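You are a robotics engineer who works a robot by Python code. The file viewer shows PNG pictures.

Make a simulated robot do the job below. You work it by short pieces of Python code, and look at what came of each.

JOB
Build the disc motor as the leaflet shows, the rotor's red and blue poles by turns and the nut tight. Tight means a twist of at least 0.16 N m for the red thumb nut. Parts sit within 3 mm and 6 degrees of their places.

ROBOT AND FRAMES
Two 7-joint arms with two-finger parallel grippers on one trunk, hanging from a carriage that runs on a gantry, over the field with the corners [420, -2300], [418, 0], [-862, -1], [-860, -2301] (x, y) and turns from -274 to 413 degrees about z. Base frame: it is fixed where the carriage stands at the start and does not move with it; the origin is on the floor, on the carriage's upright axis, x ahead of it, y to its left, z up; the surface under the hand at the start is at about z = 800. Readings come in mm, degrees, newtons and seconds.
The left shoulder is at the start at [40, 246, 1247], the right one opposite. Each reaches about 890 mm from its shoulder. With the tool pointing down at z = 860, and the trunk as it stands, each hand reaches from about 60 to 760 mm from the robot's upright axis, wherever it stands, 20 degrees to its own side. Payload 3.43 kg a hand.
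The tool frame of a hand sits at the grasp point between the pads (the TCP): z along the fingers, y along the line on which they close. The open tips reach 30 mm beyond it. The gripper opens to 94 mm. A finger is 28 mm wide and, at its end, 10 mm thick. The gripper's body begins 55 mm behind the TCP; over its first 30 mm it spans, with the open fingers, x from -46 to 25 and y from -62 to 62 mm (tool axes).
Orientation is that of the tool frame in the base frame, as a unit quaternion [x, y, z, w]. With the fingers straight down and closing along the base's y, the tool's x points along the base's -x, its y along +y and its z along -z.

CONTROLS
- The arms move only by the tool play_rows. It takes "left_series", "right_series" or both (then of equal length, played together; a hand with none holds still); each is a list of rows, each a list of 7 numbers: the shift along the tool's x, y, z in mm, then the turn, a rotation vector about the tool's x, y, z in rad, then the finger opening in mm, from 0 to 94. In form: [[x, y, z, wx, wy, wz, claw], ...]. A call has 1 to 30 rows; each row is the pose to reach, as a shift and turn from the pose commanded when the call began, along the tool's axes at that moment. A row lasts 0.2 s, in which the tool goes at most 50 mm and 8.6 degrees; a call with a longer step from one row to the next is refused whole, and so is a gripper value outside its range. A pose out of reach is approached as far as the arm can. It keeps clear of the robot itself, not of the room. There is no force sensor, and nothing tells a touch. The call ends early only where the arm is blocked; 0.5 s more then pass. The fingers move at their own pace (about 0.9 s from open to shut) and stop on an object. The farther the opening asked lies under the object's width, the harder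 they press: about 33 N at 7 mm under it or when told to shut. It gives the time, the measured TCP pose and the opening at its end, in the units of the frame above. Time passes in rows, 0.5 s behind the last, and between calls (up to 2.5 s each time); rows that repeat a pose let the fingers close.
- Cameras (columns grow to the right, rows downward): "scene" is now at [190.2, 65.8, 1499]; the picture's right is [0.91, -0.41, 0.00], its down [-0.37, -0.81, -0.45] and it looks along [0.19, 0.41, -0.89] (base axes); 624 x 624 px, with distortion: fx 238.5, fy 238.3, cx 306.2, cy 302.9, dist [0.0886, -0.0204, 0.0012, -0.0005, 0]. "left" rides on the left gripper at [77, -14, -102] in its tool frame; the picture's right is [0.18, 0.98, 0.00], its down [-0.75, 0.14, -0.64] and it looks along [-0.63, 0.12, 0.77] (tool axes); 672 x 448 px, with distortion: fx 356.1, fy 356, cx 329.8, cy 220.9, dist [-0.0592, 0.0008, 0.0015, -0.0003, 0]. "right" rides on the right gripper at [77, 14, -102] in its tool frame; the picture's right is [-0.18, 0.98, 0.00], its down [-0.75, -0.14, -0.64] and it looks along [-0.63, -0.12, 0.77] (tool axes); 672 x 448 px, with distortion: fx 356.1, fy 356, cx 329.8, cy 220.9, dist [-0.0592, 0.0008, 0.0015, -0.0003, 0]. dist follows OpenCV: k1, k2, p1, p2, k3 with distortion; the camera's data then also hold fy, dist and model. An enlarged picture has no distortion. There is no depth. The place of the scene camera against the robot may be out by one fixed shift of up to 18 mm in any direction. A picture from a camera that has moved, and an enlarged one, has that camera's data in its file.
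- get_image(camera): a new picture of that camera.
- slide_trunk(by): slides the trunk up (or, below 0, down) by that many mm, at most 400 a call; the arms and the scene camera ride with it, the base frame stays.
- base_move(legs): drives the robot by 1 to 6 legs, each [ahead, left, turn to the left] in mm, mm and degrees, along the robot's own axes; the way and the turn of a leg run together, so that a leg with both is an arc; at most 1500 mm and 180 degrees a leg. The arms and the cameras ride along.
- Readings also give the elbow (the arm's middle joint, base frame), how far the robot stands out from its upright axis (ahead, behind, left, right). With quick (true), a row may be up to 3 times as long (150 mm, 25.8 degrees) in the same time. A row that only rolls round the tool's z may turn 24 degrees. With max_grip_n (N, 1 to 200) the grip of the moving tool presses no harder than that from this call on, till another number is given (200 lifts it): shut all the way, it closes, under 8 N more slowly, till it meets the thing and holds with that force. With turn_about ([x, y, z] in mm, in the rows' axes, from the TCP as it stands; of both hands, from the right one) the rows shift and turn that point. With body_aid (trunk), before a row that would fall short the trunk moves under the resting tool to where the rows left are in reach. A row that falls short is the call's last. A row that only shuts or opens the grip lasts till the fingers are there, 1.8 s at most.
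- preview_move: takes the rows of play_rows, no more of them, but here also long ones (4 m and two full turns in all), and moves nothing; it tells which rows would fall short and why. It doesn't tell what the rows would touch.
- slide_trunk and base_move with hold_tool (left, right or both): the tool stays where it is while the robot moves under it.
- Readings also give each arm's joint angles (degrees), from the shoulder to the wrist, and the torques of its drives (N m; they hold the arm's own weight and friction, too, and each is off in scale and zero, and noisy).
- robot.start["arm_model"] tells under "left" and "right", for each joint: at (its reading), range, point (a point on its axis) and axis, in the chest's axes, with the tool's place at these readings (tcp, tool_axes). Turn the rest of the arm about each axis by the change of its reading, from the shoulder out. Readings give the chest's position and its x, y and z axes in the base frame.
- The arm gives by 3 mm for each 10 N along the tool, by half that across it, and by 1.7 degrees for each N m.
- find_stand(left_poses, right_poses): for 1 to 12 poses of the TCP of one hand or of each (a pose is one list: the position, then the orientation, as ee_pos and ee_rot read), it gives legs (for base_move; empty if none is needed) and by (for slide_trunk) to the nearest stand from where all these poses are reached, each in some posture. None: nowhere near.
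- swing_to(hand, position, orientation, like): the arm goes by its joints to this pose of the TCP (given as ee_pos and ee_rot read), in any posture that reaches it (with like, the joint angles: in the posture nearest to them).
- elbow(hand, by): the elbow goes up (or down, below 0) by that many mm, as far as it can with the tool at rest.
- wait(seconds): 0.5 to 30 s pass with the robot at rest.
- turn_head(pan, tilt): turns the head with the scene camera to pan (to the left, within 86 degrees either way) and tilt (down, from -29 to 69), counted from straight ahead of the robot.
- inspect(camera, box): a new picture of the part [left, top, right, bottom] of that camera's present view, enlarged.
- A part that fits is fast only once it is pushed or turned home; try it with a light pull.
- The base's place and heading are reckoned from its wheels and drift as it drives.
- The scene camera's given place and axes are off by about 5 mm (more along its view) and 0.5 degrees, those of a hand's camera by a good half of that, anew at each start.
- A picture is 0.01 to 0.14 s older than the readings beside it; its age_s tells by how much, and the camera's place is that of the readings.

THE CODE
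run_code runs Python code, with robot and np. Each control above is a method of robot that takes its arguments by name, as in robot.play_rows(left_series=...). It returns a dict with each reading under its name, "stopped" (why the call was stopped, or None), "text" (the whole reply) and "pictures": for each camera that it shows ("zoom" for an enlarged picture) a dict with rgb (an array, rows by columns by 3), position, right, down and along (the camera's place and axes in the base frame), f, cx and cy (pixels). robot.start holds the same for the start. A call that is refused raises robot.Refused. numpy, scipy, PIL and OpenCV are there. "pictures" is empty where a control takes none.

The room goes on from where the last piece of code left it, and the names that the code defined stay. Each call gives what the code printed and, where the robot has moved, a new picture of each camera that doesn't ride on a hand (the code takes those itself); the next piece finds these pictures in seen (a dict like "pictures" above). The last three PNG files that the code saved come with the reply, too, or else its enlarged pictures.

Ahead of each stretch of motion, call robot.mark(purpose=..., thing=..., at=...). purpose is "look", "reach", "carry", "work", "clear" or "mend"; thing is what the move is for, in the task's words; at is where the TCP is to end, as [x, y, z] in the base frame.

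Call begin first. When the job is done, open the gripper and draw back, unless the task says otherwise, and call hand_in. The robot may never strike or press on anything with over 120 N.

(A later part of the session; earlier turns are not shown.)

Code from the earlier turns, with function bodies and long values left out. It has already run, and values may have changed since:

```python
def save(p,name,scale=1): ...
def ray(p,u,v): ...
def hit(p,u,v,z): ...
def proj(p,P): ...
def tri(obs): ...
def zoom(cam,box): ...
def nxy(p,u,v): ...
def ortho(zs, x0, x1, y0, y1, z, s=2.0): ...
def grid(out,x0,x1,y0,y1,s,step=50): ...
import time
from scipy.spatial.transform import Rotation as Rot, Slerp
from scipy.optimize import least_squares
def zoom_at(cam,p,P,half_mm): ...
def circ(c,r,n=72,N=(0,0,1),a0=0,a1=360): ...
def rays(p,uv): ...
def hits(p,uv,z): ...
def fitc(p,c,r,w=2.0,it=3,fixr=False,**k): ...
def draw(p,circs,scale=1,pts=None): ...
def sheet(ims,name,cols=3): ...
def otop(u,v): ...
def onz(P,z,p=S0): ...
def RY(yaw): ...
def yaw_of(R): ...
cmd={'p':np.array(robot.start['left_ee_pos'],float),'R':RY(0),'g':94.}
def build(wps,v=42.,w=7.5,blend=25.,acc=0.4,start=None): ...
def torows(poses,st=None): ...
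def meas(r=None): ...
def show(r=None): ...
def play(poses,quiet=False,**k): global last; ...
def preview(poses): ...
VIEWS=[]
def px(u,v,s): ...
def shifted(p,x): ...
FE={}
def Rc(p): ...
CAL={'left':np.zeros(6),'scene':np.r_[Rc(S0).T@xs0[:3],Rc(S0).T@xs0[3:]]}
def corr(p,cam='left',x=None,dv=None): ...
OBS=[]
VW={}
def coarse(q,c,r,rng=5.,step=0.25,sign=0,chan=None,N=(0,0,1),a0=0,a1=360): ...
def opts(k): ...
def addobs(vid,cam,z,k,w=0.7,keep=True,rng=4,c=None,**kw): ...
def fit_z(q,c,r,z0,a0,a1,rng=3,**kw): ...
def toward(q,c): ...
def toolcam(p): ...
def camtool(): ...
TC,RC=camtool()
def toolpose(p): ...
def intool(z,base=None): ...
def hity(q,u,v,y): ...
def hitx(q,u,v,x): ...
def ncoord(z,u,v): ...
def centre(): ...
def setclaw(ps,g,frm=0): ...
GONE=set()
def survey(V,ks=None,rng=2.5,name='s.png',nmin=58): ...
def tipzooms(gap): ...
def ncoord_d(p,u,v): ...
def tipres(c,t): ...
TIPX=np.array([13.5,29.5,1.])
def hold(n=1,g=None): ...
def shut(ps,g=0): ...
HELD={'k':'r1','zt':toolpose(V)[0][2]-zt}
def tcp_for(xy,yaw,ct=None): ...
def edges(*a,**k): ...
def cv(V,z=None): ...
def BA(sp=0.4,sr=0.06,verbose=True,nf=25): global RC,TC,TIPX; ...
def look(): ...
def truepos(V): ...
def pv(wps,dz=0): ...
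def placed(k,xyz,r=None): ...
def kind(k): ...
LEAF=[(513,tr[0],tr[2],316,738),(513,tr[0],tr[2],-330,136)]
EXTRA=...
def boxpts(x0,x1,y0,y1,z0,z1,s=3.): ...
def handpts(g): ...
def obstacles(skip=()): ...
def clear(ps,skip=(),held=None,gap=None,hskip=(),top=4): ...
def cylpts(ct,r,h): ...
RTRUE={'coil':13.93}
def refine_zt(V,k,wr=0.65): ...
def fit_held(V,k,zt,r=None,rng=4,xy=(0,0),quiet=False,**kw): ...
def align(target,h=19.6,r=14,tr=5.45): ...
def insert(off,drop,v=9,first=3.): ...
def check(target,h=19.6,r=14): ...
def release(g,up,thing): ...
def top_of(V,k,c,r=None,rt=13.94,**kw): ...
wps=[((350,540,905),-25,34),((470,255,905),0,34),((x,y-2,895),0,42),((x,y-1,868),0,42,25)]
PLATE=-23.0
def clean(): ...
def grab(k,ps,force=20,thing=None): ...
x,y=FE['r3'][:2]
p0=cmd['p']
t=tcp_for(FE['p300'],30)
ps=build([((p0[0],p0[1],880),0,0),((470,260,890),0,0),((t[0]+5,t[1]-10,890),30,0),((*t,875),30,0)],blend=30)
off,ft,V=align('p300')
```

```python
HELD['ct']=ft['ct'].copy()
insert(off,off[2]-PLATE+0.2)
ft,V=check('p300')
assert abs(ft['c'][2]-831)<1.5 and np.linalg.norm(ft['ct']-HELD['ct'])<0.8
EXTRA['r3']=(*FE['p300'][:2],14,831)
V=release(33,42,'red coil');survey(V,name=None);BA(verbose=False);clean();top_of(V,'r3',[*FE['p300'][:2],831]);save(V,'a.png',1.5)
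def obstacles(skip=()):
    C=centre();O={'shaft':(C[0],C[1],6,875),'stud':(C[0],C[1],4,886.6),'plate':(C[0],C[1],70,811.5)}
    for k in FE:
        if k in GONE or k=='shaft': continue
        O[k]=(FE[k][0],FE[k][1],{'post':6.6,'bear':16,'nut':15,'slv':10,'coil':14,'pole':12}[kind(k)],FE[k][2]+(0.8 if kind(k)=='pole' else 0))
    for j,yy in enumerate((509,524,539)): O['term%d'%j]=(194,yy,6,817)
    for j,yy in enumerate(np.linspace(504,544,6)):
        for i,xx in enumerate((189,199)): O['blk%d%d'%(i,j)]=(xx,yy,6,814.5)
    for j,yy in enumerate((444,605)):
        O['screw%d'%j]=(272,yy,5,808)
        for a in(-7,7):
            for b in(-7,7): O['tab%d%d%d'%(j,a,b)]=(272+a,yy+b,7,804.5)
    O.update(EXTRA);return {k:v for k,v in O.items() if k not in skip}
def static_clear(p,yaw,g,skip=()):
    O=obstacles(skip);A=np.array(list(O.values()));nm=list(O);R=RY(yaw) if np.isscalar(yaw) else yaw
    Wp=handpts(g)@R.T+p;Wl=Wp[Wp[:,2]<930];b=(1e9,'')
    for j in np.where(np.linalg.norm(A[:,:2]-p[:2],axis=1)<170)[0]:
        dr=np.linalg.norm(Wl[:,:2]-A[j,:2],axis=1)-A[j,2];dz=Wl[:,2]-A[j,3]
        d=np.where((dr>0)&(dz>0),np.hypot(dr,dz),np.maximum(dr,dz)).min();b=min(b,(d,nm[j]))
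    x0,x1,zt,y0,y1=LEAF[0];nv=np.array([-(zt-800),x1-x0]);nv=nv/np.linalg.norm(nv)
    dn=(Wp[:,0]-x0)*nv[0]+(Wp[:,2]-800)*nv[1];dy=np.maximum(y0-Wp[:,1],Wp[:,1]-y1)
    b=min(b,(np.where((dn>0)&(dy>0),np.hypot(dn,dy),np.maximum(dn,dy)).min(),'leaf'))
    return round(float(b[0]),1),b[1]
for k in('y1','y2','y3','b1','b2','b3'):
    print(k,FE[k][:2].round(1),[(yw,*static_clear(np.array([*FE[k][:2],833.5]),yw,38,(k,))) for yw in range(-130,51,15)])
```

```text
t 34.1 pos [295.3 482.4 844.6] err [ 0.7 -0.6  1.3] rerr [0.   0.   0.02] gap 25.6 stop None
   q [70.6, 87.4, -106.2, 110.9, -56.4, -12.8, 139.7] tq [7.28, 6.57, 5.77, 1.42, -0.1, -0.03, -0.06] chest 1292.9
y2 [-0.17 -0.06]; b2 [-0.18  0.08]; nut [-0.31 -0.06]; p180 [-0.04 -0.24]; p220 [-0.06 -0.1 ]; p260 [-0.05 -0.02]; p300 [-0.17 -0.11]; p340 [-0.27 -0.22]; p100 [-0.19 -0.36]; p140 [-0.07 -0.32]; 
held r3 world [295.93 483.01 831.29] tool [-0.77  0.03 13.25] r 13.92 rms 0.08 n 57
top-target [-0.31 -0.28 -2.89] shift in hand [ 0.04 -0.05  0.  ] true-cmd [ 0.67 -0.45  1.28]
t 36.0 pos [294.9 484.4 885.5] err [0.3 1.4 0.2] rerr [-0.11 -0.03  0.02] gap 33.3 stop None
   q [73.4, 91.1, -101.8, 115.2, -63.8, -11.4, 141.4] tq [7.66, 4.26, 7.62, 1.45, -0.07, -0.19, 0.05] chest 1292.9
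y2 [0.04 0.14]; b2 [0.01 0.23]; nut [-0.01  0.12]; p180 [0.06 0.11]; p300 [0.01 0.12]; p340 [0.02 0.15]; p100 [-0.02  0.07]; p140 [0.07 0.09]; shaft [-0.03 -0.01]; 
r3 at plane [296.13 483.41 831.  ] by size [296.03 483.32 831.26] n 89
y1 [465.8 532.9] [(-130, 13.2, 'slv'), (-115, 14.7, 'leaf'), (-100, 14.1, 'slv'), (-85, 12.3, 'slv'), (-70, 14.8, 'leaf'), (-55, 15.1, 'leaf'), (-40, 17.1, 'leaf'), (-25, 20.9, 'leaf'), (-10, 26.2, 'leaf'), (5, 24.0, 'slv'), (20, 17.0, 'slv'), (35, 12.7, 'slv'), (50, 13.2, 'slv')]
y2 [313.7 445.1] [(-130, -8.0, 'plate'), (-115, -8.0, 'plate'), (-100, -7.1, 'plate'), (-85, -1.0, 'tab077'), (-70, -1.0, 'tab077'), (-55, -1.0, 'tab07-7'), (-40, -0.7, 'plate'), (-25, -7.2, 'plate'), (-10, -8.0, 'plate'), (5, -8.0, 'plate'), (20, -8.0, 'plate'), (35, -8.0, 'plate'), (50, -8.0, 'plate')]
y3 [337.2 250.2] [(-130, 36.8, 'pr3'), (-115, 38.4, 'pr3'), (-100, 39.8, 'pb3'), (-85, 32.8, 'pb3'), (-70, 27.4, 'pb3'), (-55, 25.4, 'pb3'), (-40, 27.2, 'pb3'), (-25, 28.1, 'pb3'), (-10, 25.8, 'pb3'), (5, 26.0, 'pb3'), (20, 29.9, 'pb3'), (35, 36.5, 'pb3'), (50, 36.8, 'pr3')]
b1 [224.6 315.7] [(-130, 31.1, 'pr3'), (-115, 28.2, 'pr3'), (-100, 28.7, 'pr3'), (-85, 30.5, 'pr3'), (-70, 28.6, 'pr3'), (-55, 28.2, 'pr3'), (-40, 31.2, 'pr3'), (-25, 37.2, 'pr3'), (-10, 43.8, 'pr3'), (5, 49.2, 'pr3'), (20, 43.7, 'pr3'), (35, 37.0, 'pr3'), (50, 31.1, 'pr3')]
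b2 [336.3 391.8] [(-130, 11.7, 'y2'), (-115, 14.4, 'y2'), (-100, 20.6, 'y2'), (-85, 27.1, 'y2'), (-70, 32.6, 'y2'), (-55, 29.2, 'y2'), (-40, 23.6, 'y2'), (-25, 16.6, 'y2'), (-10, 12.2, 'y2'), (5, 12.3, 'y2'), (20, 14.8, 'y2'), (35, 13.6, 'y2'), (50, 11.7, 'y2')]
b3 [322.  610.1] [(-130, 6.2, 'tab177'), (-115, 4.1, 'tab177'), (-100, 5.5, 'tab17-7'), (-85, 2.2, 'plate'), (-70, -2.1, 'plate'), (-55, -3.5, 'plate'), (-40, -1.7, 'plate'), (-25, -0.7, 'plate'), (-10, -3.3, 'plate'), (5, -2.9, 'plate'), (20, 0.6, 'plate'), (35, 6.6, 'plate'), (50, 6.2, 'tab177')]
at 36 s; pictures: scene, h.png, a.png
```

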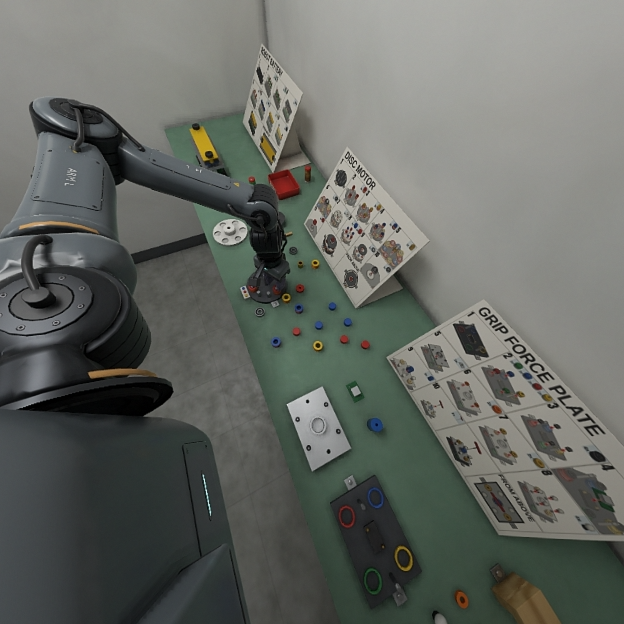

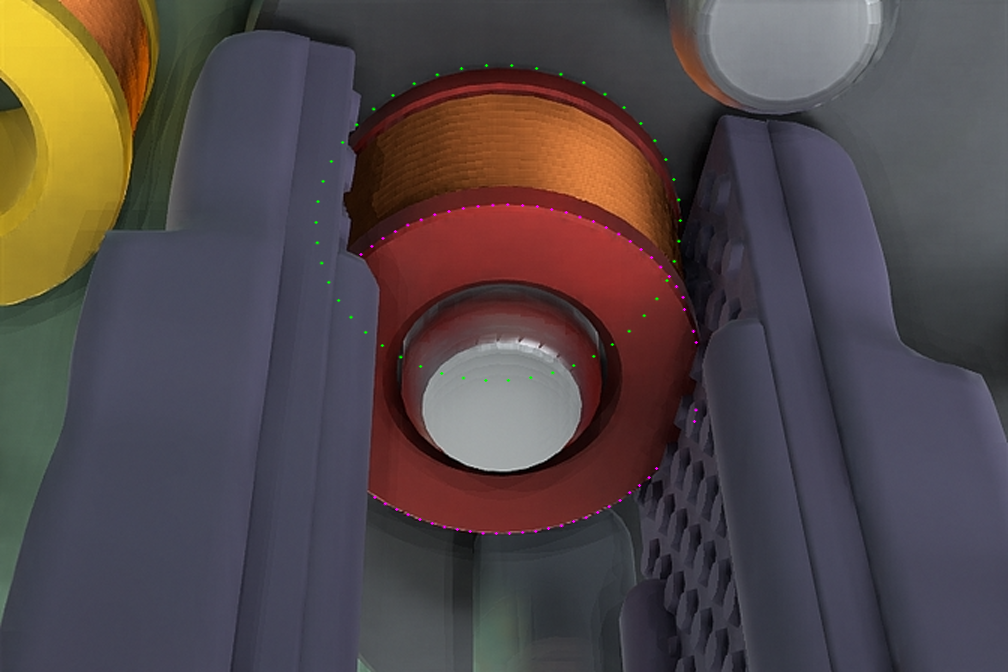

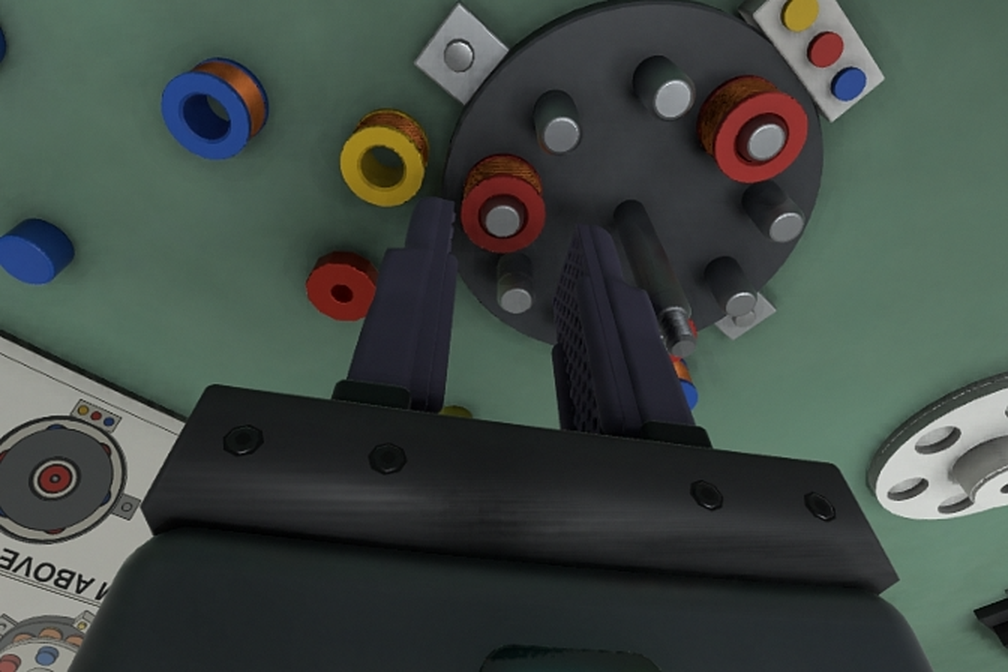

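```python
def fetch(k,via,yaw,z,g,thing,force=20,off=(0,0),hover=868,minc=2.5,gfrom=2):
    x,y=FE[k][:2]+np.array(off)
    wps=[(p,yw,g) for p,yw in via]+[((x,y,hover+14),yaw,g),((x,y,z),yaw,g,22)]
    ps=setclaw(build(wps,blend=24),g,gfrom);assert clear(ps)>minc
    return grab(k,ps,force,thing)
def bring(target,via,yaw,zh,zend,thing,r=14,h=19.6,lift=882,minc=4,tr=5.45,blend=24):
    p0=cmd['p'];T=FE[target] if isinstance(target,str) else target;t=tcp_for(T,yaw)
    wps=[((p0[0],p0[1],lift),cmd['R'],0)]+[((t[0],t[1],p) if np.isscalar(p) else p,yw,0) for p,yw in via]+[((*t,zh),yaw,0,30)]
    ps=build(wps,blend=blend);msg=preview(ps);assert 'every row is in reach' in msg,msg
    assert clear(ps,held=cylpts(HELD['ct'],r,h),gap=2*r-1)>minc
    robot.mark(purpose='carry',thing=thing,at=[*t,zend]);play(ps)
    off,ft,V=align(target,h=h,r=r,tr=tr);HELD['ct']=ft['ct'].copy();return off,ft,V
def seat_coil(k,post,off,thing,up=42):
    insert(off,off[2]-PLATE+0.2)
    ft,V=check(post)
    assert abs(ft['c'][2]-831.2)<1.6 and np.linalg.norm(ft['ct']-HELD['ct'])<0.8
    EXTRA[k]=(*FE[post][:2],14,831.2)
    V=release(33,up,thing);survey(V,name=None);BA(verbose=False);clean();top_of(V,k,[*FE[post][:2],831.2]);save(V,'b.png',1.5);return V
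V,ft=fetch('y1',[((340,480,890),25)],10,833,42,'yellow coil')
off,ft,V=bring('p100',[((330,600,895),10),(892,10)],10,875,844.5,'yellow coil')
```

```text
clear [('table', 3.0), ('y1', 7.0), ('stud', 15.3), ('shaft', 16.1)]
t 39.3 pos [465.  531.6 833.8] err [-0.8 -1.3  0.8] rerr [0.23 0.02 0.1 ] gap 25.5 stop None
   q [74.5, 62.3, -104.8, 70.0, -60.9, 2.5, 109.4] tq [16.83, 5.35, 6.7, -0.13, -0.04, -0.09, -0.02] chest 1294.3
bear1 [ 0.07 -1.19]; slv [ 0.03 -0.96]; 
held y1 world [466.15 532.67 819.02] tool [-1.16  0.18 14.7 ] r 13.96 rms 0.07 n 52
zt by height 14.71 by size 14.47
held y1 world [466.04 532.64 819.17] tool [-1.04  0.17 14.55] r 13.94 rms 0.06 n 52
clear [('held:p100', 6.4), ('table', 10.3), ('held:r2', 11.0), ('p100', 12.6)]
t 41.7 pos [263.3 570.4 875.6] err [ 0.3 -1.3  0.6] rerr [0.23 0.02 0.1 ] gap 25.5 stop None
   q [72.8, 98.3, -103.7, 105.9, -59.7, -5.8, 105.9] tq [6.0, 5.86, 7.59, 0.87, -0.12, -0.21, 0.09] chest 1291.1
y2 [-0.52 -0.19]; nut [-0.61 -0.25]; p220 [-0.41 -0.21]; p260 [-0.51 -0.23]; p300 [-0.55 -0.22]; p340 [-0.66 -0.29]; shaft [-0.77 -0.26]; 
cam in tool [  80.4   -18.49 -104.74] [ 0.17  0.02 -0.28] tip [13.66 29.62  1.19] centre [272.32 524.81 834.51] shaft [272.36 524.8  886.47   2.96]
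 view 16 [-0.22  0.7   0.68] [0.015 0.002 0.02 ]
 view 17 [0.26 0.71 1.04] [ 0.044  0.02  -0.006]
 bad []
held y1 world [264.72 570.53 860.99] tool [-1.15  0.11 14.55] r 13.96 rms 0.05 n 48
offset bottom-target [ 0.69 -1.4   6.85]  true-cmd [ 0.62 -1.47  0.54]
at 42 s; pictures: scene, h.png, a.png
```

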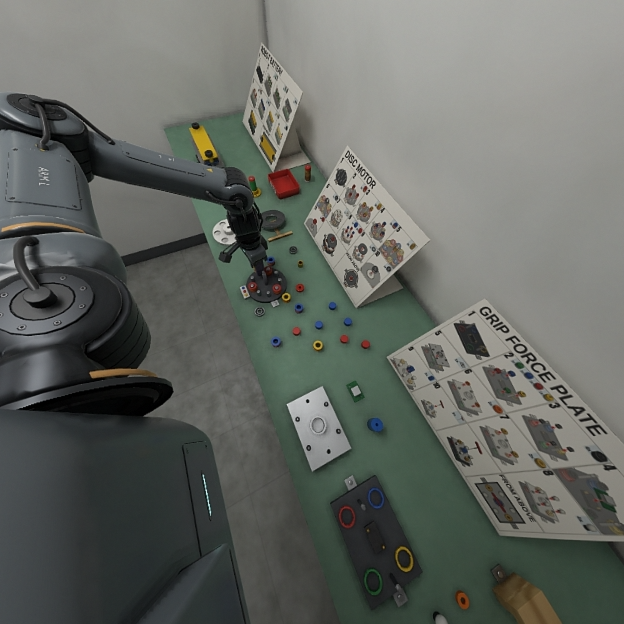

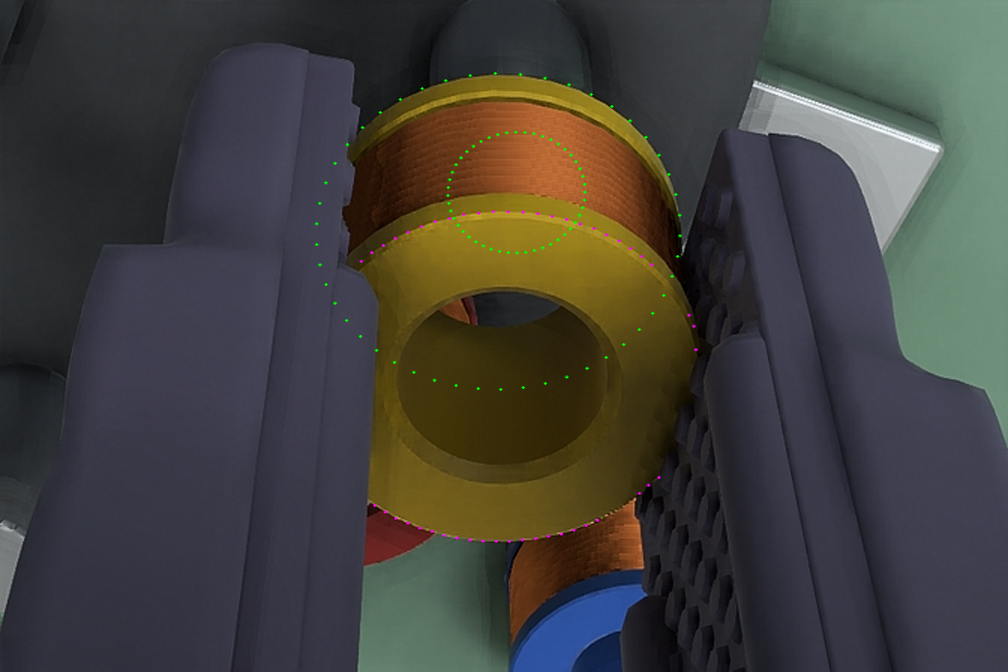

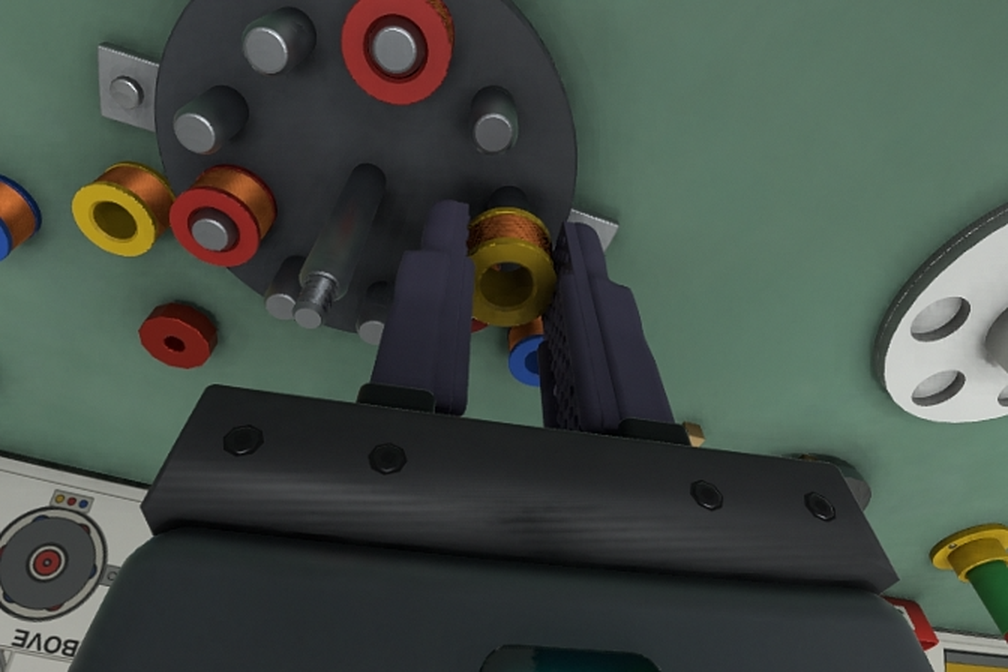

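```python
V=seat_coil('y1','p100',off,'yellow coil')
p0=cmd['p']
V,ft=fetch('y3',[((p0[0]+2,p0[1],936),10),((300,440,936),-5)],-20,833,42,'yellow coil')
off,ft,V=bring('p220',[((236,470,892),-50),(890,-50)],-50,875,844.5,'yellow coil')
```

```text
t 43.0 pos [262.7 571.7 846.2] err [ 0.4 -1.4  1.2] rerr [0.23 0.02 0.1 ] gap 25.5 stop None
   q [69.9, 95.4, -106.5, 102.7, -54.0, -5.9, 105.3] tq [6.73, 7.57, 7.08, 0.73, -0.02, -0.1, 0.01] chest 1291.1
y2 [-0.22 -0.75]; p180 [ 0.01 -0.62]; p220 [-0.16 -0.66]; p260 [-0.14 -0.69]; p300 [-0.14 -0.72]; p100 [ 0.   -0.73]; p140 [ 0.25 -0.5 ]; 
held y1 world [263.99 572.42 831.17] tool [-1.17  0.16 14.55] r 13.95 rms 0.06 n 52
top-target [-0.05  0.49 -3.43] shift in hand [-0.02  0.05 -0.  ] true-cmd [ 0.59 -1.04  0.76]
t 44.8 pos [263.2 573.8 887.1] err [0.9 0.7 0.1] rerr [0.23 0.02 0.1 ] gap 33.2 stop None
   q [72.1, 99.4, -101.0, 106.6, -61.7, -5.3, 105.8] tq [5.91, 5.79, 7.76, 0.78, -0.13, -0.03, 0.0] chest 1291.1
y2 [-0.92 -0.32]; b3 [-1.21 -0.67]; nut [-1.15 -0.28]; p220 [-0.83 -0.31]; p260 [-0.95 -0.33]; p300 [-0.94 -0.27]; p340 [-1.1  -0.29]; p100 [-0.93 -0.42]; shaft [-0.93 -0.19]; 
y1 at plane [264.04 572.47 831.2 ] by size [263.97 572.44 831.35] n 88
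clear [('table', 3.0), ('y3', 7.0), ('stud', 10.0), ('shaft', 16.5)]
t 49.3 pos [337.7 250.5 834.1] err [0.4 0.2 1.1] rerr [0.13 0.09 0.19] gap 25.8 stop None
   q [69.1, 53.6, -102.8, 117.2, -68.5, -24.4, 130.4] tq [14.57, 3.24, 7.46, 3.6, -0.04, -0.07, -0.04] chest 1290.7
pr3 [ 0.2  -0.37]; pb3 [ 0.32 -0.3 ]; 
held y3 world [337.22 250.14 819.45] tool [ 0.03  0.1  14.43] r 13.96 rms 0.06 n 58
zt by height 14.43 by size 14.21
held y3 world [337.12 250.15 819.59] tool [ 0.13  0.08 14.29] r 13.94 rms 0.06 n 58
clear [('held:p220', 6.3), ('table', 10.4), ('held:r1', 11.1), ('p220', 12.3)]
t 52.0 pos [235.3 494.2 874.7] err [-0.4  0.3 -0.3] rerr [ 0.21 -0.1   0.1 ] gap 25.8 stop None
   q [67.9, 100.1, -102.1, 121.2, -58.3, -13.6, 57.0] tq [5.5, 6.15, 6.44, 1.66, -0.08, -0.13, 0.03] chest 1287.0
y2 [-0.59  0.71]; b3 [-0.45  0.04]; bear2 [-0.17  0.77]; slv [-0.55  0.14]; p180 [-0.13  0.06]; p60 [-0.48  0.15]; p100 [-0.39  0.08]; p140 [-0.27  0.13]; 
cam in tool [  80.36  -18.55 -104.99] [ 0.16  0.03 -0.31] tip [13.47 29.63  1.32] centre [272.35 524.81 834.73] shaft [272.39 524.82 886.68   2.96]
 view 20 [ 0.34  1.08 -0.05] [0.006 0.014 0.005]
 view 21 [-0.34 -0.04  0.43] [-0.074  0.043 -0.015]
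 bad [(21, 'p180', 1.23)]
held y3 world [235.69 494.26 861.27] tool [ 0.12 -0.   14.28] r 13.96 rms 0.07 n 59
offset bottom-target [0.12 0.24 6.96]  true-cmd [0.05 0.23 0.56]
at 52 s; pictures: scene, b.png, h.png, a.png
```

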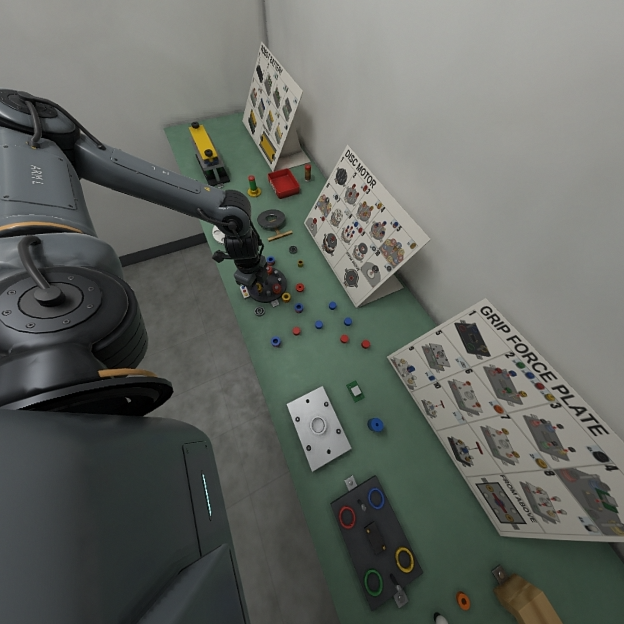

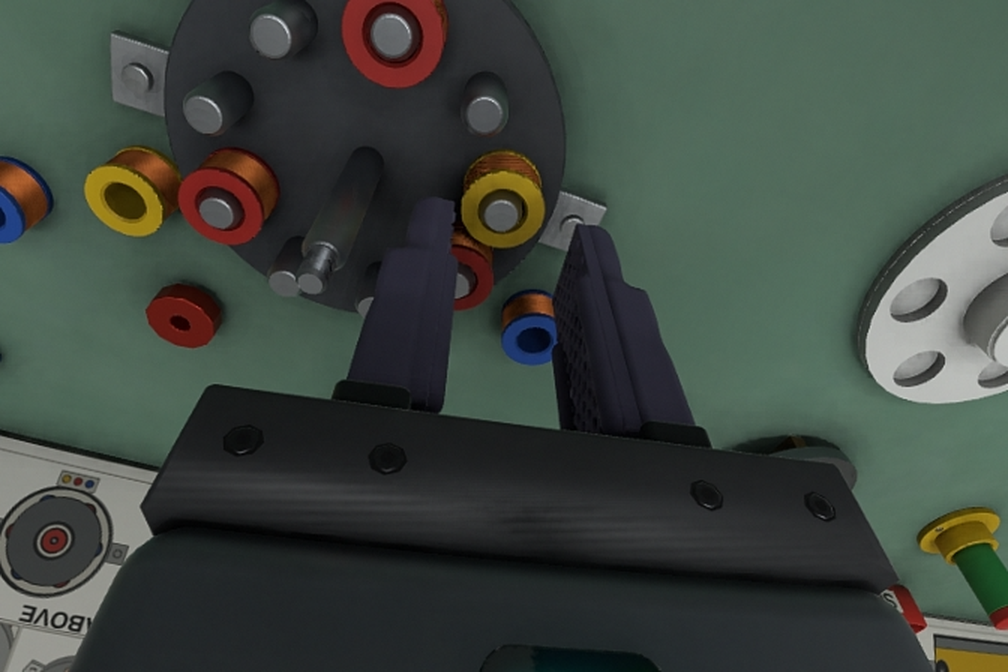

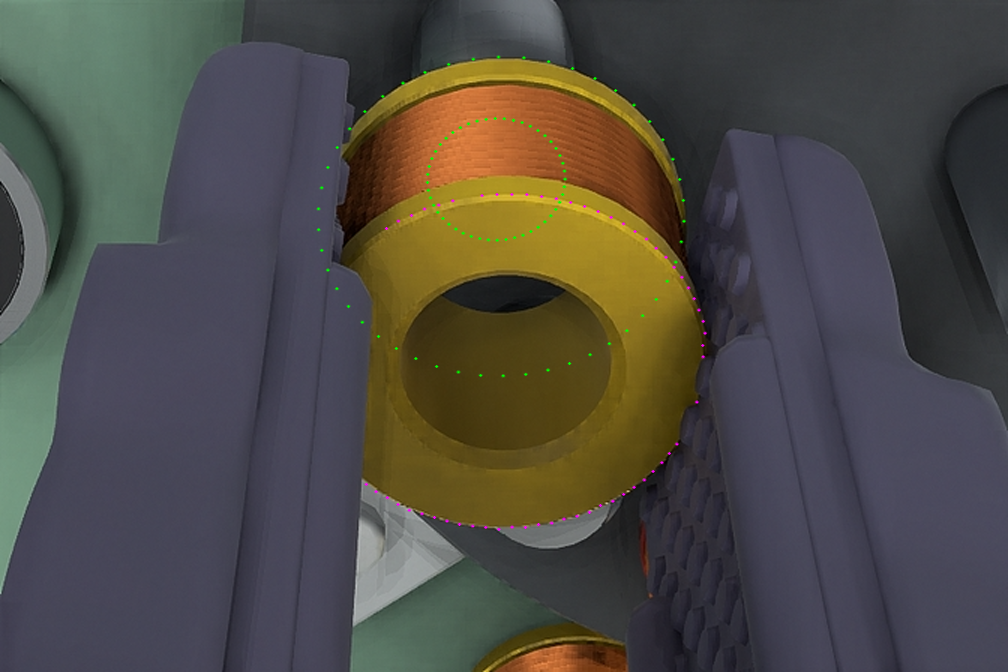

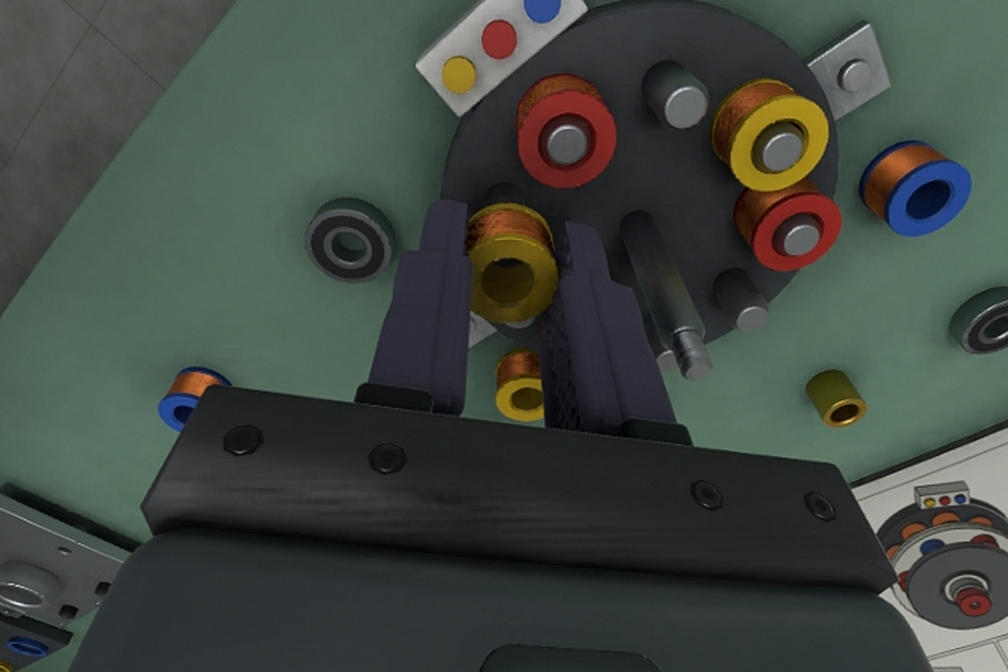

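```python
V=seat_coil('y3','p220',off,'yellow coil')
print([(yw,*static_clear(np.array([*FE['y2'][:2],837.5]),yw,38,('y2',))) for yw in range(-80,-45,5)])
V,ft=fetch('y2',[],-62,837.5,38,'yellow coil',minc=2.0)
off,ft,V=bring('p340',[(890,-110)],-110,879,849,'yellow coil',lift=890)
```

```text
t 53.2 pos [236.4 494.5 845.2] err [0.8 0.8 0.4] rerr [ 0.21 -0.1   0.1 ] gap 25.8 stop None
   q [65.2, 96.8, -104.9, 117.8, -52.6, -14.8, 55.7] tq [6.32, 7.71, 6.88, 1.97, -0.09, -0.08, 0.08] chest 1287.0
bear2 [-0.    0.49]; p180 [0.1  0.47]; p220 [0.13 0.55]; p260 [0.15 0.54]; p60 [0.34 0.67]; p100 [0.27 0.68]; p140 [0.23 0.64]; 
held y3 world [236.13 494.29 831.37] tool [ 0.13  0.02 14.29] r 13.93 rms 0.06 n 61
top-target [ 0.46  0.2  -3.29] shift in hand [0.   0.02 0.  ] true-cmd [0.62 0.46 0.81]
t 54.9 pos [236.6 493.9 888.2] err [1.  0.2 1.4] rerr [ 0.21 -0.1   0.1 ] gap 33.0 stop None
   q [71.8, 101.2, -103.3, 122.3, -61.1, -13.2, 57.5] tq [4.02, 5.54, 6.9, 1.8, -0.13, 0.01, 0.01] chest 1288.7
y2 [-0.09 -0.91]; b3 [ 0.59 -0.08]; bear2 [-0.55 -0.62]; slv [ 0.75 -0.68]; p180 [-0.24 -0.26]; p220 [-0.25 -0.52]; p260 [-0.09 -0.67]; p20 [ 0.37 -0.47]; p60 [ 0.36 -0.25]; p100 [ 0.22 -0.13]; p140 [ 0.03 -0.14]; shaft [ 0.3  -0.56]; 
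y3 at plane [236.18 494.38 831.2 ] by size [236.05 494.47 831.52] n 84
[(-80, 1.8, 'plate'), (-75, 3.0, 'tab07-7'), (-70, 3.0, 'tab07-7'), (-65, 3.0, 'tab07-7'), (-60, 3.0, 'tab07-7'), (-55, 3.0, 'tab07-7'), (-50, 3.0, 'tab07-7')]
clear [('tab07-7', 3.0), ('tab077', 3.1), ('screw0', 4.7), ('y2', 5.0)]
t 57.6 pos [314.5 443.9 837.7] err [ 0.7 -1.2  0.2] rerr [-0.06 -0.1  -0.01] gap 26.4 stop None
   q [69.8, 81.5, -105.1, 111.7, -57.8, -15.1, 54.3] tq [9.74, 5.31, 6.98, 1.95, -0.09, 0.01, 0.06] chest 1291.9
nut [-0.15 -0.34]; p340 [-0.15 -0.56]; 
held y2 world [314.28 444.85 819.54] tool [ 0.09 -0.02 17.84] r 13.90 rms 0.08 n 61
zt by height 17.84 by size 18.12
held y2 world [314.36 444.76 819.36] tool [-3.000e-02  1.000e-02  1.802e+01] r 13.92 rms 0.07 n 60
clear [('held:plate', 5.9), ('held:p340', 6.5), ('plate', 7.8), ('tab077', 10.6)]
t 60.2 pos [318.6 508.5 879.6] err [ 1.3 -0.   0.6] rerr [0.12 0.23 0.46] gap 26.4 stop None
   q [71.3, 88.5, -98.7, 107.7, -64.1, -8.5, -2.4] tq [8.1, 5.81, 7.96, 1.68, -0.07, -0.2, 0.08] chest 1291.9
bear2 [ 0.32 -0.77]; nut [ 0.32 -0.82]; pb1 [ 0.31 -0.95]; p60 [-0.37 -1.24]; p100 [-0.33 -0.62]; 
cam in tool [  80.7   -18.55 -105.19] [ 0.13  0.01 -0.3 ] tip [13.63 29.63  1.42] centre [272.18 524.87 835.05] shaft [272.21 524.89 886.97   2.96]
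 view 24 [ 0.15 -0.01  0.65] [ 0.003 -0.008 -0.001]
 view 25 [ 0.74  0.52 -0.24] [-0.012  0.129 -0.124]
 bad [(25, 'p60', 0.95), (25, 'p100', 1.19)]
held y2 world [318.42 509.55 861.77] tool [ 0.03 -0.07 18.02] r 13.94 rms 0.11 n 60
offset bottom-target [1.1  1.09 7.11]  true-cmd [1.23 0.98 0.79]
at 60 s; pictures: scene, b.png, h.png, a.png
```

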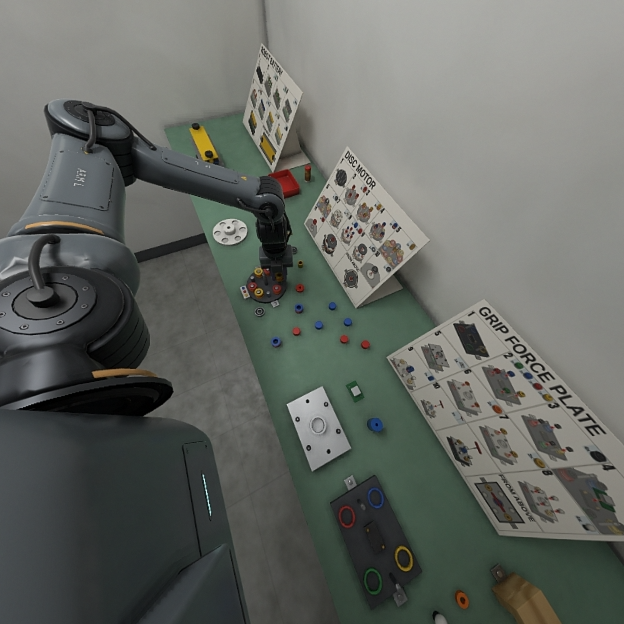

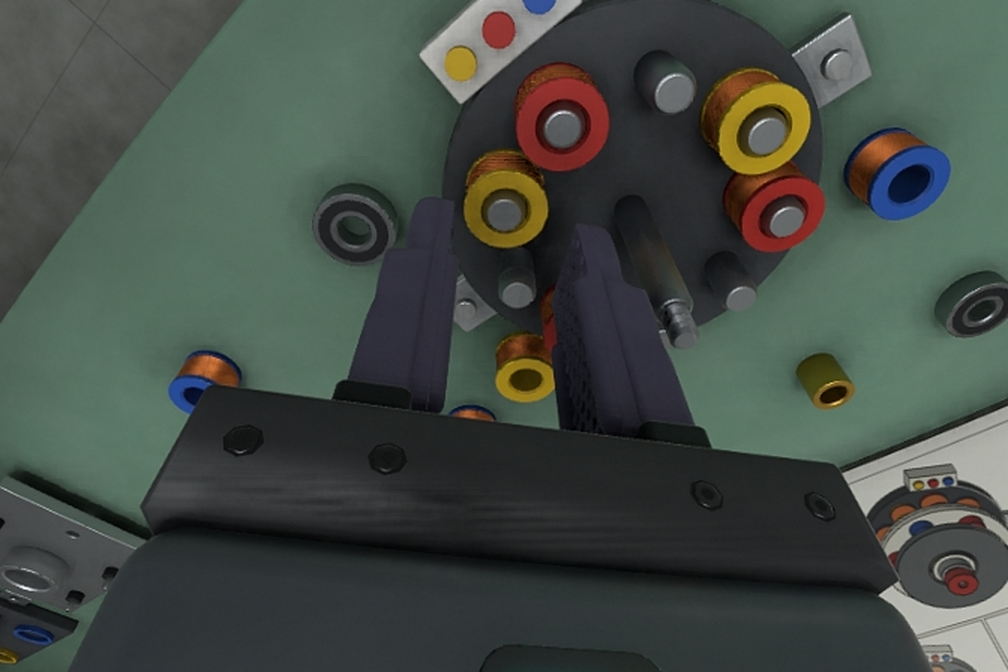

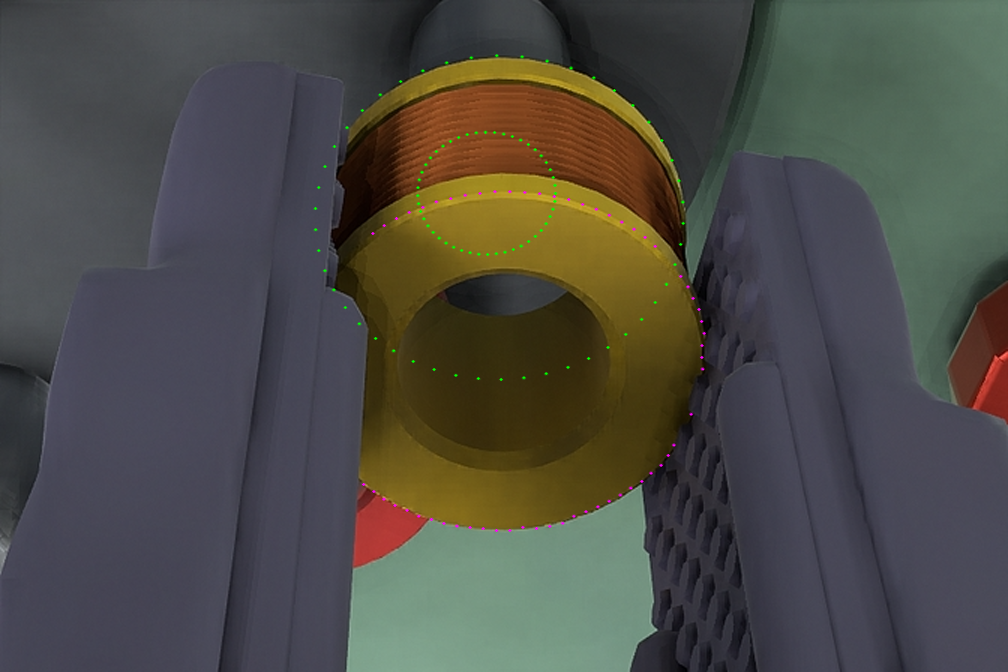

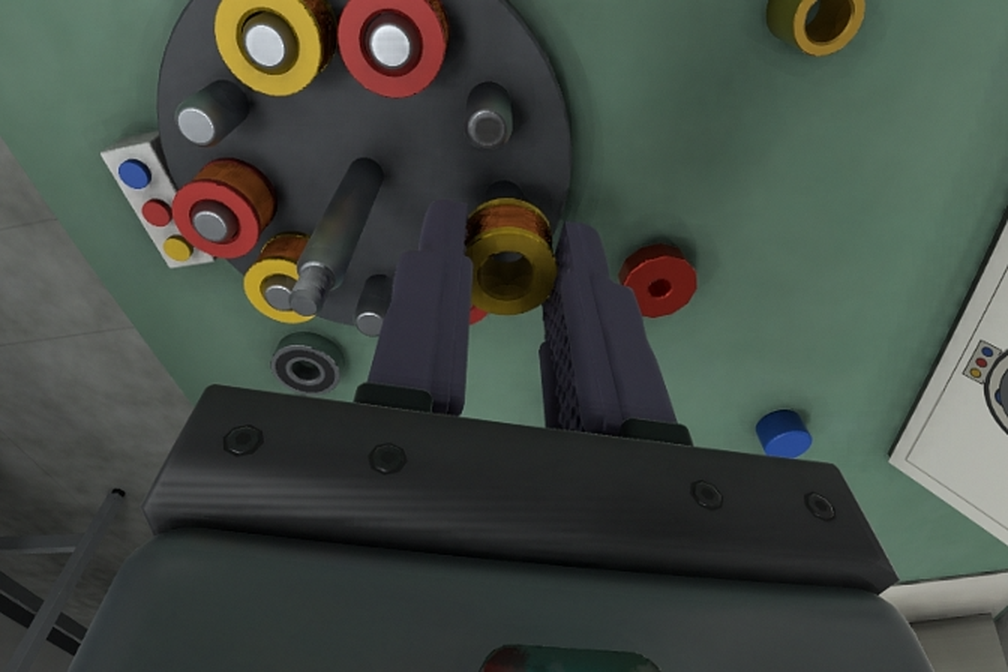

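```python
def addobs(vid,cam,z,k,w=0.7,keep=True,rng=4,c=None,**kw):
    q=corr(z,cam,dv=VW[vid]['dv']);o=opts(k);o.update(kw)
    c=FE[k][:3] if c is None else np.array(c,float)
    c=coarse(q,c,FE[k][3],rng=rng,**o)
    ft=fitc(q,c,FE[k][3],w=w,**o)
    uv=ft['uv'];d=rays(z,uv)@Rc(z);d=d/d[:,2:]
    if keep and ft['n']>=45:
        OBS[:]=[o for o in OBS if not(o['v']==vid and o['k']==k)]
        OBS.append(dict(v=vid,k=k,d=d[np.linspace(0,len(d)-1,20).astype(int)]))
    return ft,None
def survey(V,ks=None,rng=2.5,name=None,nmin=58,base=False,quiet=True):
    vid=V['vid'];q=cv(V);got=[]
    for k in (ks or list(FE)):
        if k in GONE: continue
        d=FE[k][:3]-q['position']
        if d@q['along']<30: continue
        u,v=proj(q,FE[k][:3])[0];m=FE[k][3]*356/np.linalg.norm(d)*0.8
        if not(m<u<672-m and m<v<258+(u-140)*0.12-m*0.3) or abs(d@q['right'])>1.1*d@q['along'] or np.linalg.norm(d)>420: continue
        try:
            z=V if base else zoom_at('left',q,FE[k][:3],max(FE[k][3]*1.8,16))
            ft,im=addobs(vid,'left',z,k,rng=rng,**(dict(sig=0.5) if False else {}))
        except Exception as ex: continue
        good=ft['n']>=nmin and abs(ft['r']-FE[k][3])<0.2 and ft['rms']<0.14
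        if not good: OBS[:]=[o for o in OBS if not(o['v']==vid and o['k']==k)]
        else: got.append(k)
    print('seen',got)
def BA(sp=0.4,sr=0.07,verbose=True,nf=15,nv=14):
    """the last nv hand views are free; older views keep their poses"""
    global TIPX,TC,RC
    TC,RC=camtool()
    ks=sorted({o['k'] for o in OBS});vs=[v for v in VW if any(o['v']==v for o in OBS)]
    ki={k:15+4*i for i,k in enumerate(ks)};n0=15+4*len(ks)
    x0=np.r_[CAL['left'],CAL['scene'],TIPX,np.concatenate([FE[k] for k in ks]),np.concatenate([VW[v]['dv'] for v in vs])]
    sc=np.r_[[1,1,1,.003,.003,.003]*2,1,1,1,np.ones(4*len(ks)),[1,1,1,.003,.003,.003]*len(vs)]
    free=np.r_[np.arange(n0),np.arange(n0+6*max(0,len(vs)-nv),len(x0))]
    groups={}
    for k in ks: groups.setdefault(kind(k)+('_' if k.endswith('_') else ''),[]).append(ki[k])
    D=np.array([o['d'] for o in OBS]);ov=np.array([vs.index(o['v']) for o in OBS]);ok=np.array([ki[o['k']] for o in OBS])
    sg=np.array([{'pole':.3,'nut':.3,'post':.2}.get(kind(o['k']),.12)*(2 if VW[o['v']]['cam']=='scene' else 1) for o in OBS])
    WP=np.array([VW[v]['pos'] for v in vs]);WR=np.array([VW[v]['R'] for v in vs]);isl=np.array([VW[v]['cam']=='left' for v in vs]);D0=np.array([VW[v].get('dv0',np.zeros(6)) for v in vs])
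    pl=np.array([ki[k]+j for k in ks if k.endswith('_') for j in range(4)],int);pl0=np.array([PRI[k][j] for k in ks if k.endswith('_') for j in range(4)]);pls=np.tile([2,2,1,.08],len(pl)//4)
    def res(y,parts=False):
        x=x0.copy();x[free]=y
        c=np.where(isl[:,None],x[:6],x[6:12]);dv=x[n0:].reshape(-1,6)
        P=WP+np.einsum('vij,vj->vi',WR,c[:,:3])+dv[:,:3];R=Rot.from_rotvec(dv[:,3:]).as_matrix()@WR@Rot.from_rotvec(c[:,3:]).as_matrix()
        d=D@R[ov].transpose(0,2,1);P=P[ov];f=x[ok[:,None]+np.arange(4)]
        Q=P[:,None,:2]+d[...,:2]*((f[:,2]-P[:,2])[:,None]/d[...,2])[...,None]
        e0=(np.linalg.norm(Q-f[:,None,:2],axis=2)-f[:,3:4])/sg[:,None]/2
        if parts: return e0
        e=[e0.ravel(),x[:6]/np.array([3,3,3,.005,.005,.005]),x[6:12]/np.array([14,14,14,.009,.009,.009]),tipres(x[:6],x[12:15]),((dv-D0)/np.r_[[sp]*3,[np.radians(sr)]*3]).ravel(),(x[pl]-pl0)/pls]
        for g,m in groups.items():
            if len(m)>1 and g!='bear_':
                zz=x[np.array(m)+2];rr=x[np.array(m)+3];e.append((zz-zz.mean())/0.1);e.append((rr-rr.mean())/0.03)
        return np.concatenate(e)
    s=least_squares(res,x0[free],x_scale=sc[free],loss='soft_l1',max_nfev=nf,ftol=1e-4);x=x0.copy();x[free]=s.x
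    CAL['left']=x[:6].copy();CAL['scene']=x[6:12].copy();TIPX=x[12:15].copy()
    for k in ks: FE[k]=x[ki[k]:ki[k]+4].copy()
    for i,v in enumerate(vs): VW[v]['dv']=x[n0+6*i:n0+6*i+6].copy()
    if verbose:
        print('cam in tool',(TC+RC@x[:3]).round(2),np.degrees(x[3:6]).round(2),'centre',centre().round(2),'shaft',FE['shaft'].round(2),'view',VW[vs[-1]]['dv'][:3].round(2),np.degrees(VW[vs[-1]]['dv'][3:]).round(2))
PRI={}
def placed(k,xyz,r=None): FE[k+'_']=np.r_[xyz,r or FE[k][3]];PRI[k+'_']=FE[k+'_'].copy()
since={'r1':6,'r2':10,'r3':15,'y1':19,'y3':23}
for k,post in(('r1','p180'),('r2','p60'),('r3','p300'),('y1','p100'),('y3','p220')): placed(k,[*FE[post][:2],831.5],13.94)
clean()
for Vv in VIEWS[:-1]:
    ks=[k+'_' for k in since if Vv['vid']>=since[k]]
    if ks: survey(Vv,ks,base=True,nmin=65)
survey(V);t=time.time();BA(nv=100,nf=25);clean();BA();print(time.time()-t)
for k in since: print(k,FE[k+'_'].round(2))
ft=fit_held(V,HELD['k'],HELD['zt']);off=ft['c']+ft['R'][:,2]*19.6-FE['p340'][:3];print(off.round(2));HELD['ct']=ft['ct'].copy()
ims=[]
for k in ['p20','p140','p180','shaft']:
    z=zoom_at('left',cv(V),FE[k][:3],12);ims.append(draw(cv(V,z),[(FE[k][:3],FE[k][3])],1)[:,112:560])
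sheet(ims,'a.png',4)
```

```text
seen ['r1_']
seen []
seen ['r1_']
seen ['r1_']
seen ['r1_', 'r2_']
seen []
seen []
seen ['r1_']
seen ['r1_']
seen ['r1_', 'r3_']
seen []
seen ['r1_', 'r3_']
seen ['r1_', 'r3_']
seen ['r3_', 'y1_']
seen []
seen ['r1_', 'r2_', 'y1_']
seen ['r1_', 'r2_', 'y1_']
seen ['r1_', 'r2_', 'y1_', 'y3_']
seen ['r3_']
seen ['bear2', 'nut', 'pb1', 'p20', 'r1_', 'r2_', 'y1_', 'y3_']
cam in tool [  80.54  -18.58 -105.19] [ 0.14  0.02 -0.31] centre [272.34 524.83 834.92] shaft [272.39 524.85 886.88   2.96] view [-0.08  0.36 -0.28] [ 0.01  0.01 -0.01]
cam in tool [  80.54  -18.58 -105.19] [ 0.14  0.02 -0.31] centre [272.34 524.83 834.92] shaft [272.39 524.85 886.88   2.96] view [-0.08  0.36 -0.28] [ 0.01  0.01 -0.01]
1.7419626712799072
r1 [224.79 524.78 831.54  13.9 ]
r2 [295.78 566.41 831.52  13.91]
r3 [296.17 483.18 831.51  13.89]
y1 [263.74 572.45 831.55  13.92]
y3 [235.84 494.33 831.49  13.92]
held y2 world [317.99 509.33 861.66] tool [-0.06 -0.07 18.02] r 13.92 rms 0.10 n 60
[0.51 0.93 7.14]
at 60 s; pictures: a.png
```

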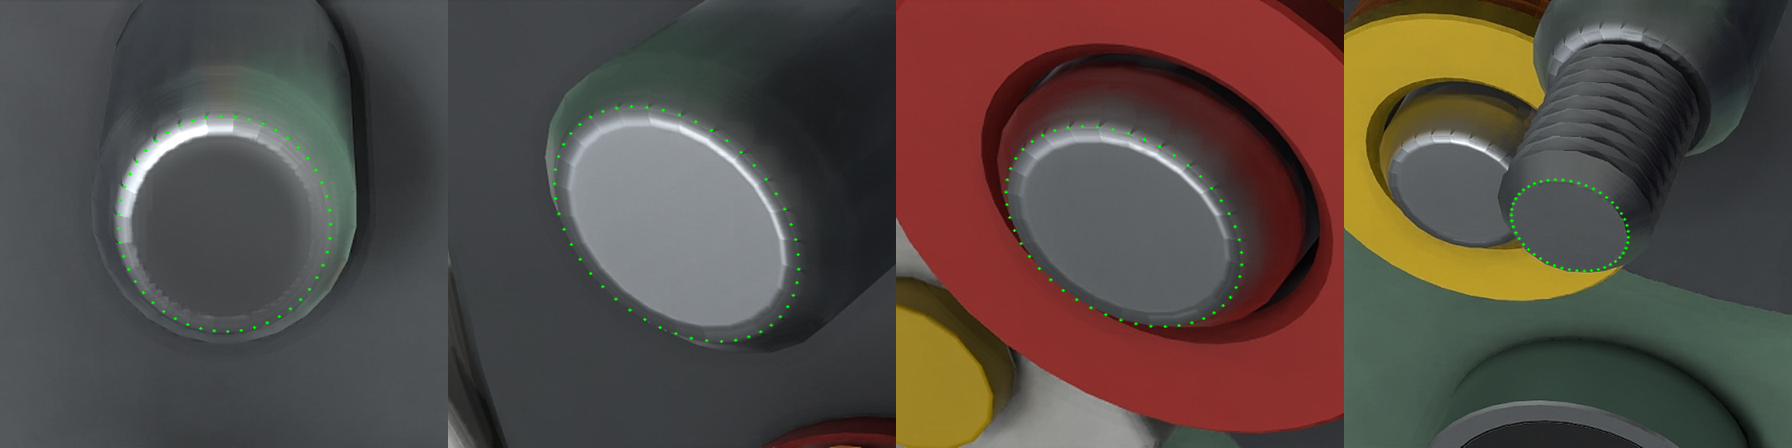

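```python
def seat_coil(k,post,off,thing,up=42):
    insert(off,off[2]-PLATE+0.2)
    ft,V=check(post)
    assert abs(ft['c'][2]-831.5)<1.6 and np.linalg.norm(ft['ct']-HELD['ct'])<0.8
    V=release(33,up,thing);placed(k,[*FE[post][:2],831.5],13.92);survey(V);BA(verbose=False);clean();top_of(V,k,[*FE[post][:2],831.5]);save(V,'b.png',1.5);return V
V=seat_coil('y2','p340',off,'yellow coil')
V,ft=fetch('b3',[],-125,834,38,'blue coil')
off,ft,V=bring('p140',[((255,585,892),-130),(890,-130)],-130,875.5,845,'blue coil')
```

```text
t 61.5 pos [316.5 508.4 850.2] err [-0.3  0.8  1.5] rerr [ 0.09  0.07 -0.11] gap 26.4 stop None
   q [68.0, 86.1, -100.6, 105.0, -59.0, -9.4, -3.7] tq [8.91, 7.05, 7.21, 1.52, 0.02, -0.14, -0.07] chest 1291.9
seen ['slv', 'nut', 'p60', 'r1_', 'r2_', 'y1_']
held y2 world [317.08 507.92 831.58] tool [-0.11 -0.   18.02] r 13.94 rms 0.08 n 60
top-target [-0.33 -0.51 -3.36] shift in hand [-0.05  0.06 -0.  ] true-cmd [0.36 0.41 0.94]
t 63.6 pos [318.1 505.8 891.1] err [ 1.3 -1.8  0.4] rerr [ 0.03  0.16 -0.2 ] gap 38.2 stop None
   q [71.0, 89.4, -96.4, 109.2, -66.0, -8.3, -2.1] tq [8.23, 6.15, 8.33, 0.64, 0.02, -0.15, 0.06] chest 1291.9
seen ['bear2', 'pb1', 'p100', 'shaft', 'r1_', 'y3_', 'y2_']
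y2 at plane [317.22 507.85 831.5 ] by size [317.24 508.02 831.85] n 89
clear [('table', 4.0), ('tab177', 4.8), ('b3', 5.0), ('stud', 6.5)]
t 66.3 pos [322.  608.9 834.6] err [-0.1 -1.2  0.6] rerr [0.2  0.11 0.03] gap 26.4 stop None
   q [63.7, 85.6, -98.2, 86.3, -55.6, -0.1, -34.1] tq [9.27, 8.66, 7.27, 0.33, 0.02, -0.12, 0.01] chest 1291.9
seen ['bear1', 'slv']
held b3 world [323.02 611.53 819.59] tool [ 1.68 -0.41 14.92] r 13.46 rms 0.07 n 38
zt by height 14.91 by size 19.07
held b3 world [322.31 609.84 816.89] tool [-1.200e-01 -1.000e-02  1.761e+01] r 13.78 rms 0.08 n 38
clear [('held:p140', 3.3), ('held:r1_', 8.2), ('held:y1_', 8.2), ('held:y1', 8.5)]
Traceback (most recent call last):
  File "code38", line 9, in <module>
    off,ft,V=bring('p140',[((255,585,892),-130),(890,-130)],-130,875.5,845,'blue coil')
             ~~~~~^^^^^^^^^^^^^^^^^^^^^^^^^^^^^^^^^^^^^^^^^^^^^^^^^^^^^^^^^^^^^^^^^^^^^
  File "code34", line 11, in bring
    assert clear(ps,held=cylpts(HELD['ct'],r,h),gap=2*r-1)>minc
           ^^^^^^^^^^^^^^^^^^^^^^^^^^^^^^^^^^^^^^^^^^^^^^^^^^^^
AssertionError
at 66 s; pictures: scene, h.png, b.png
```

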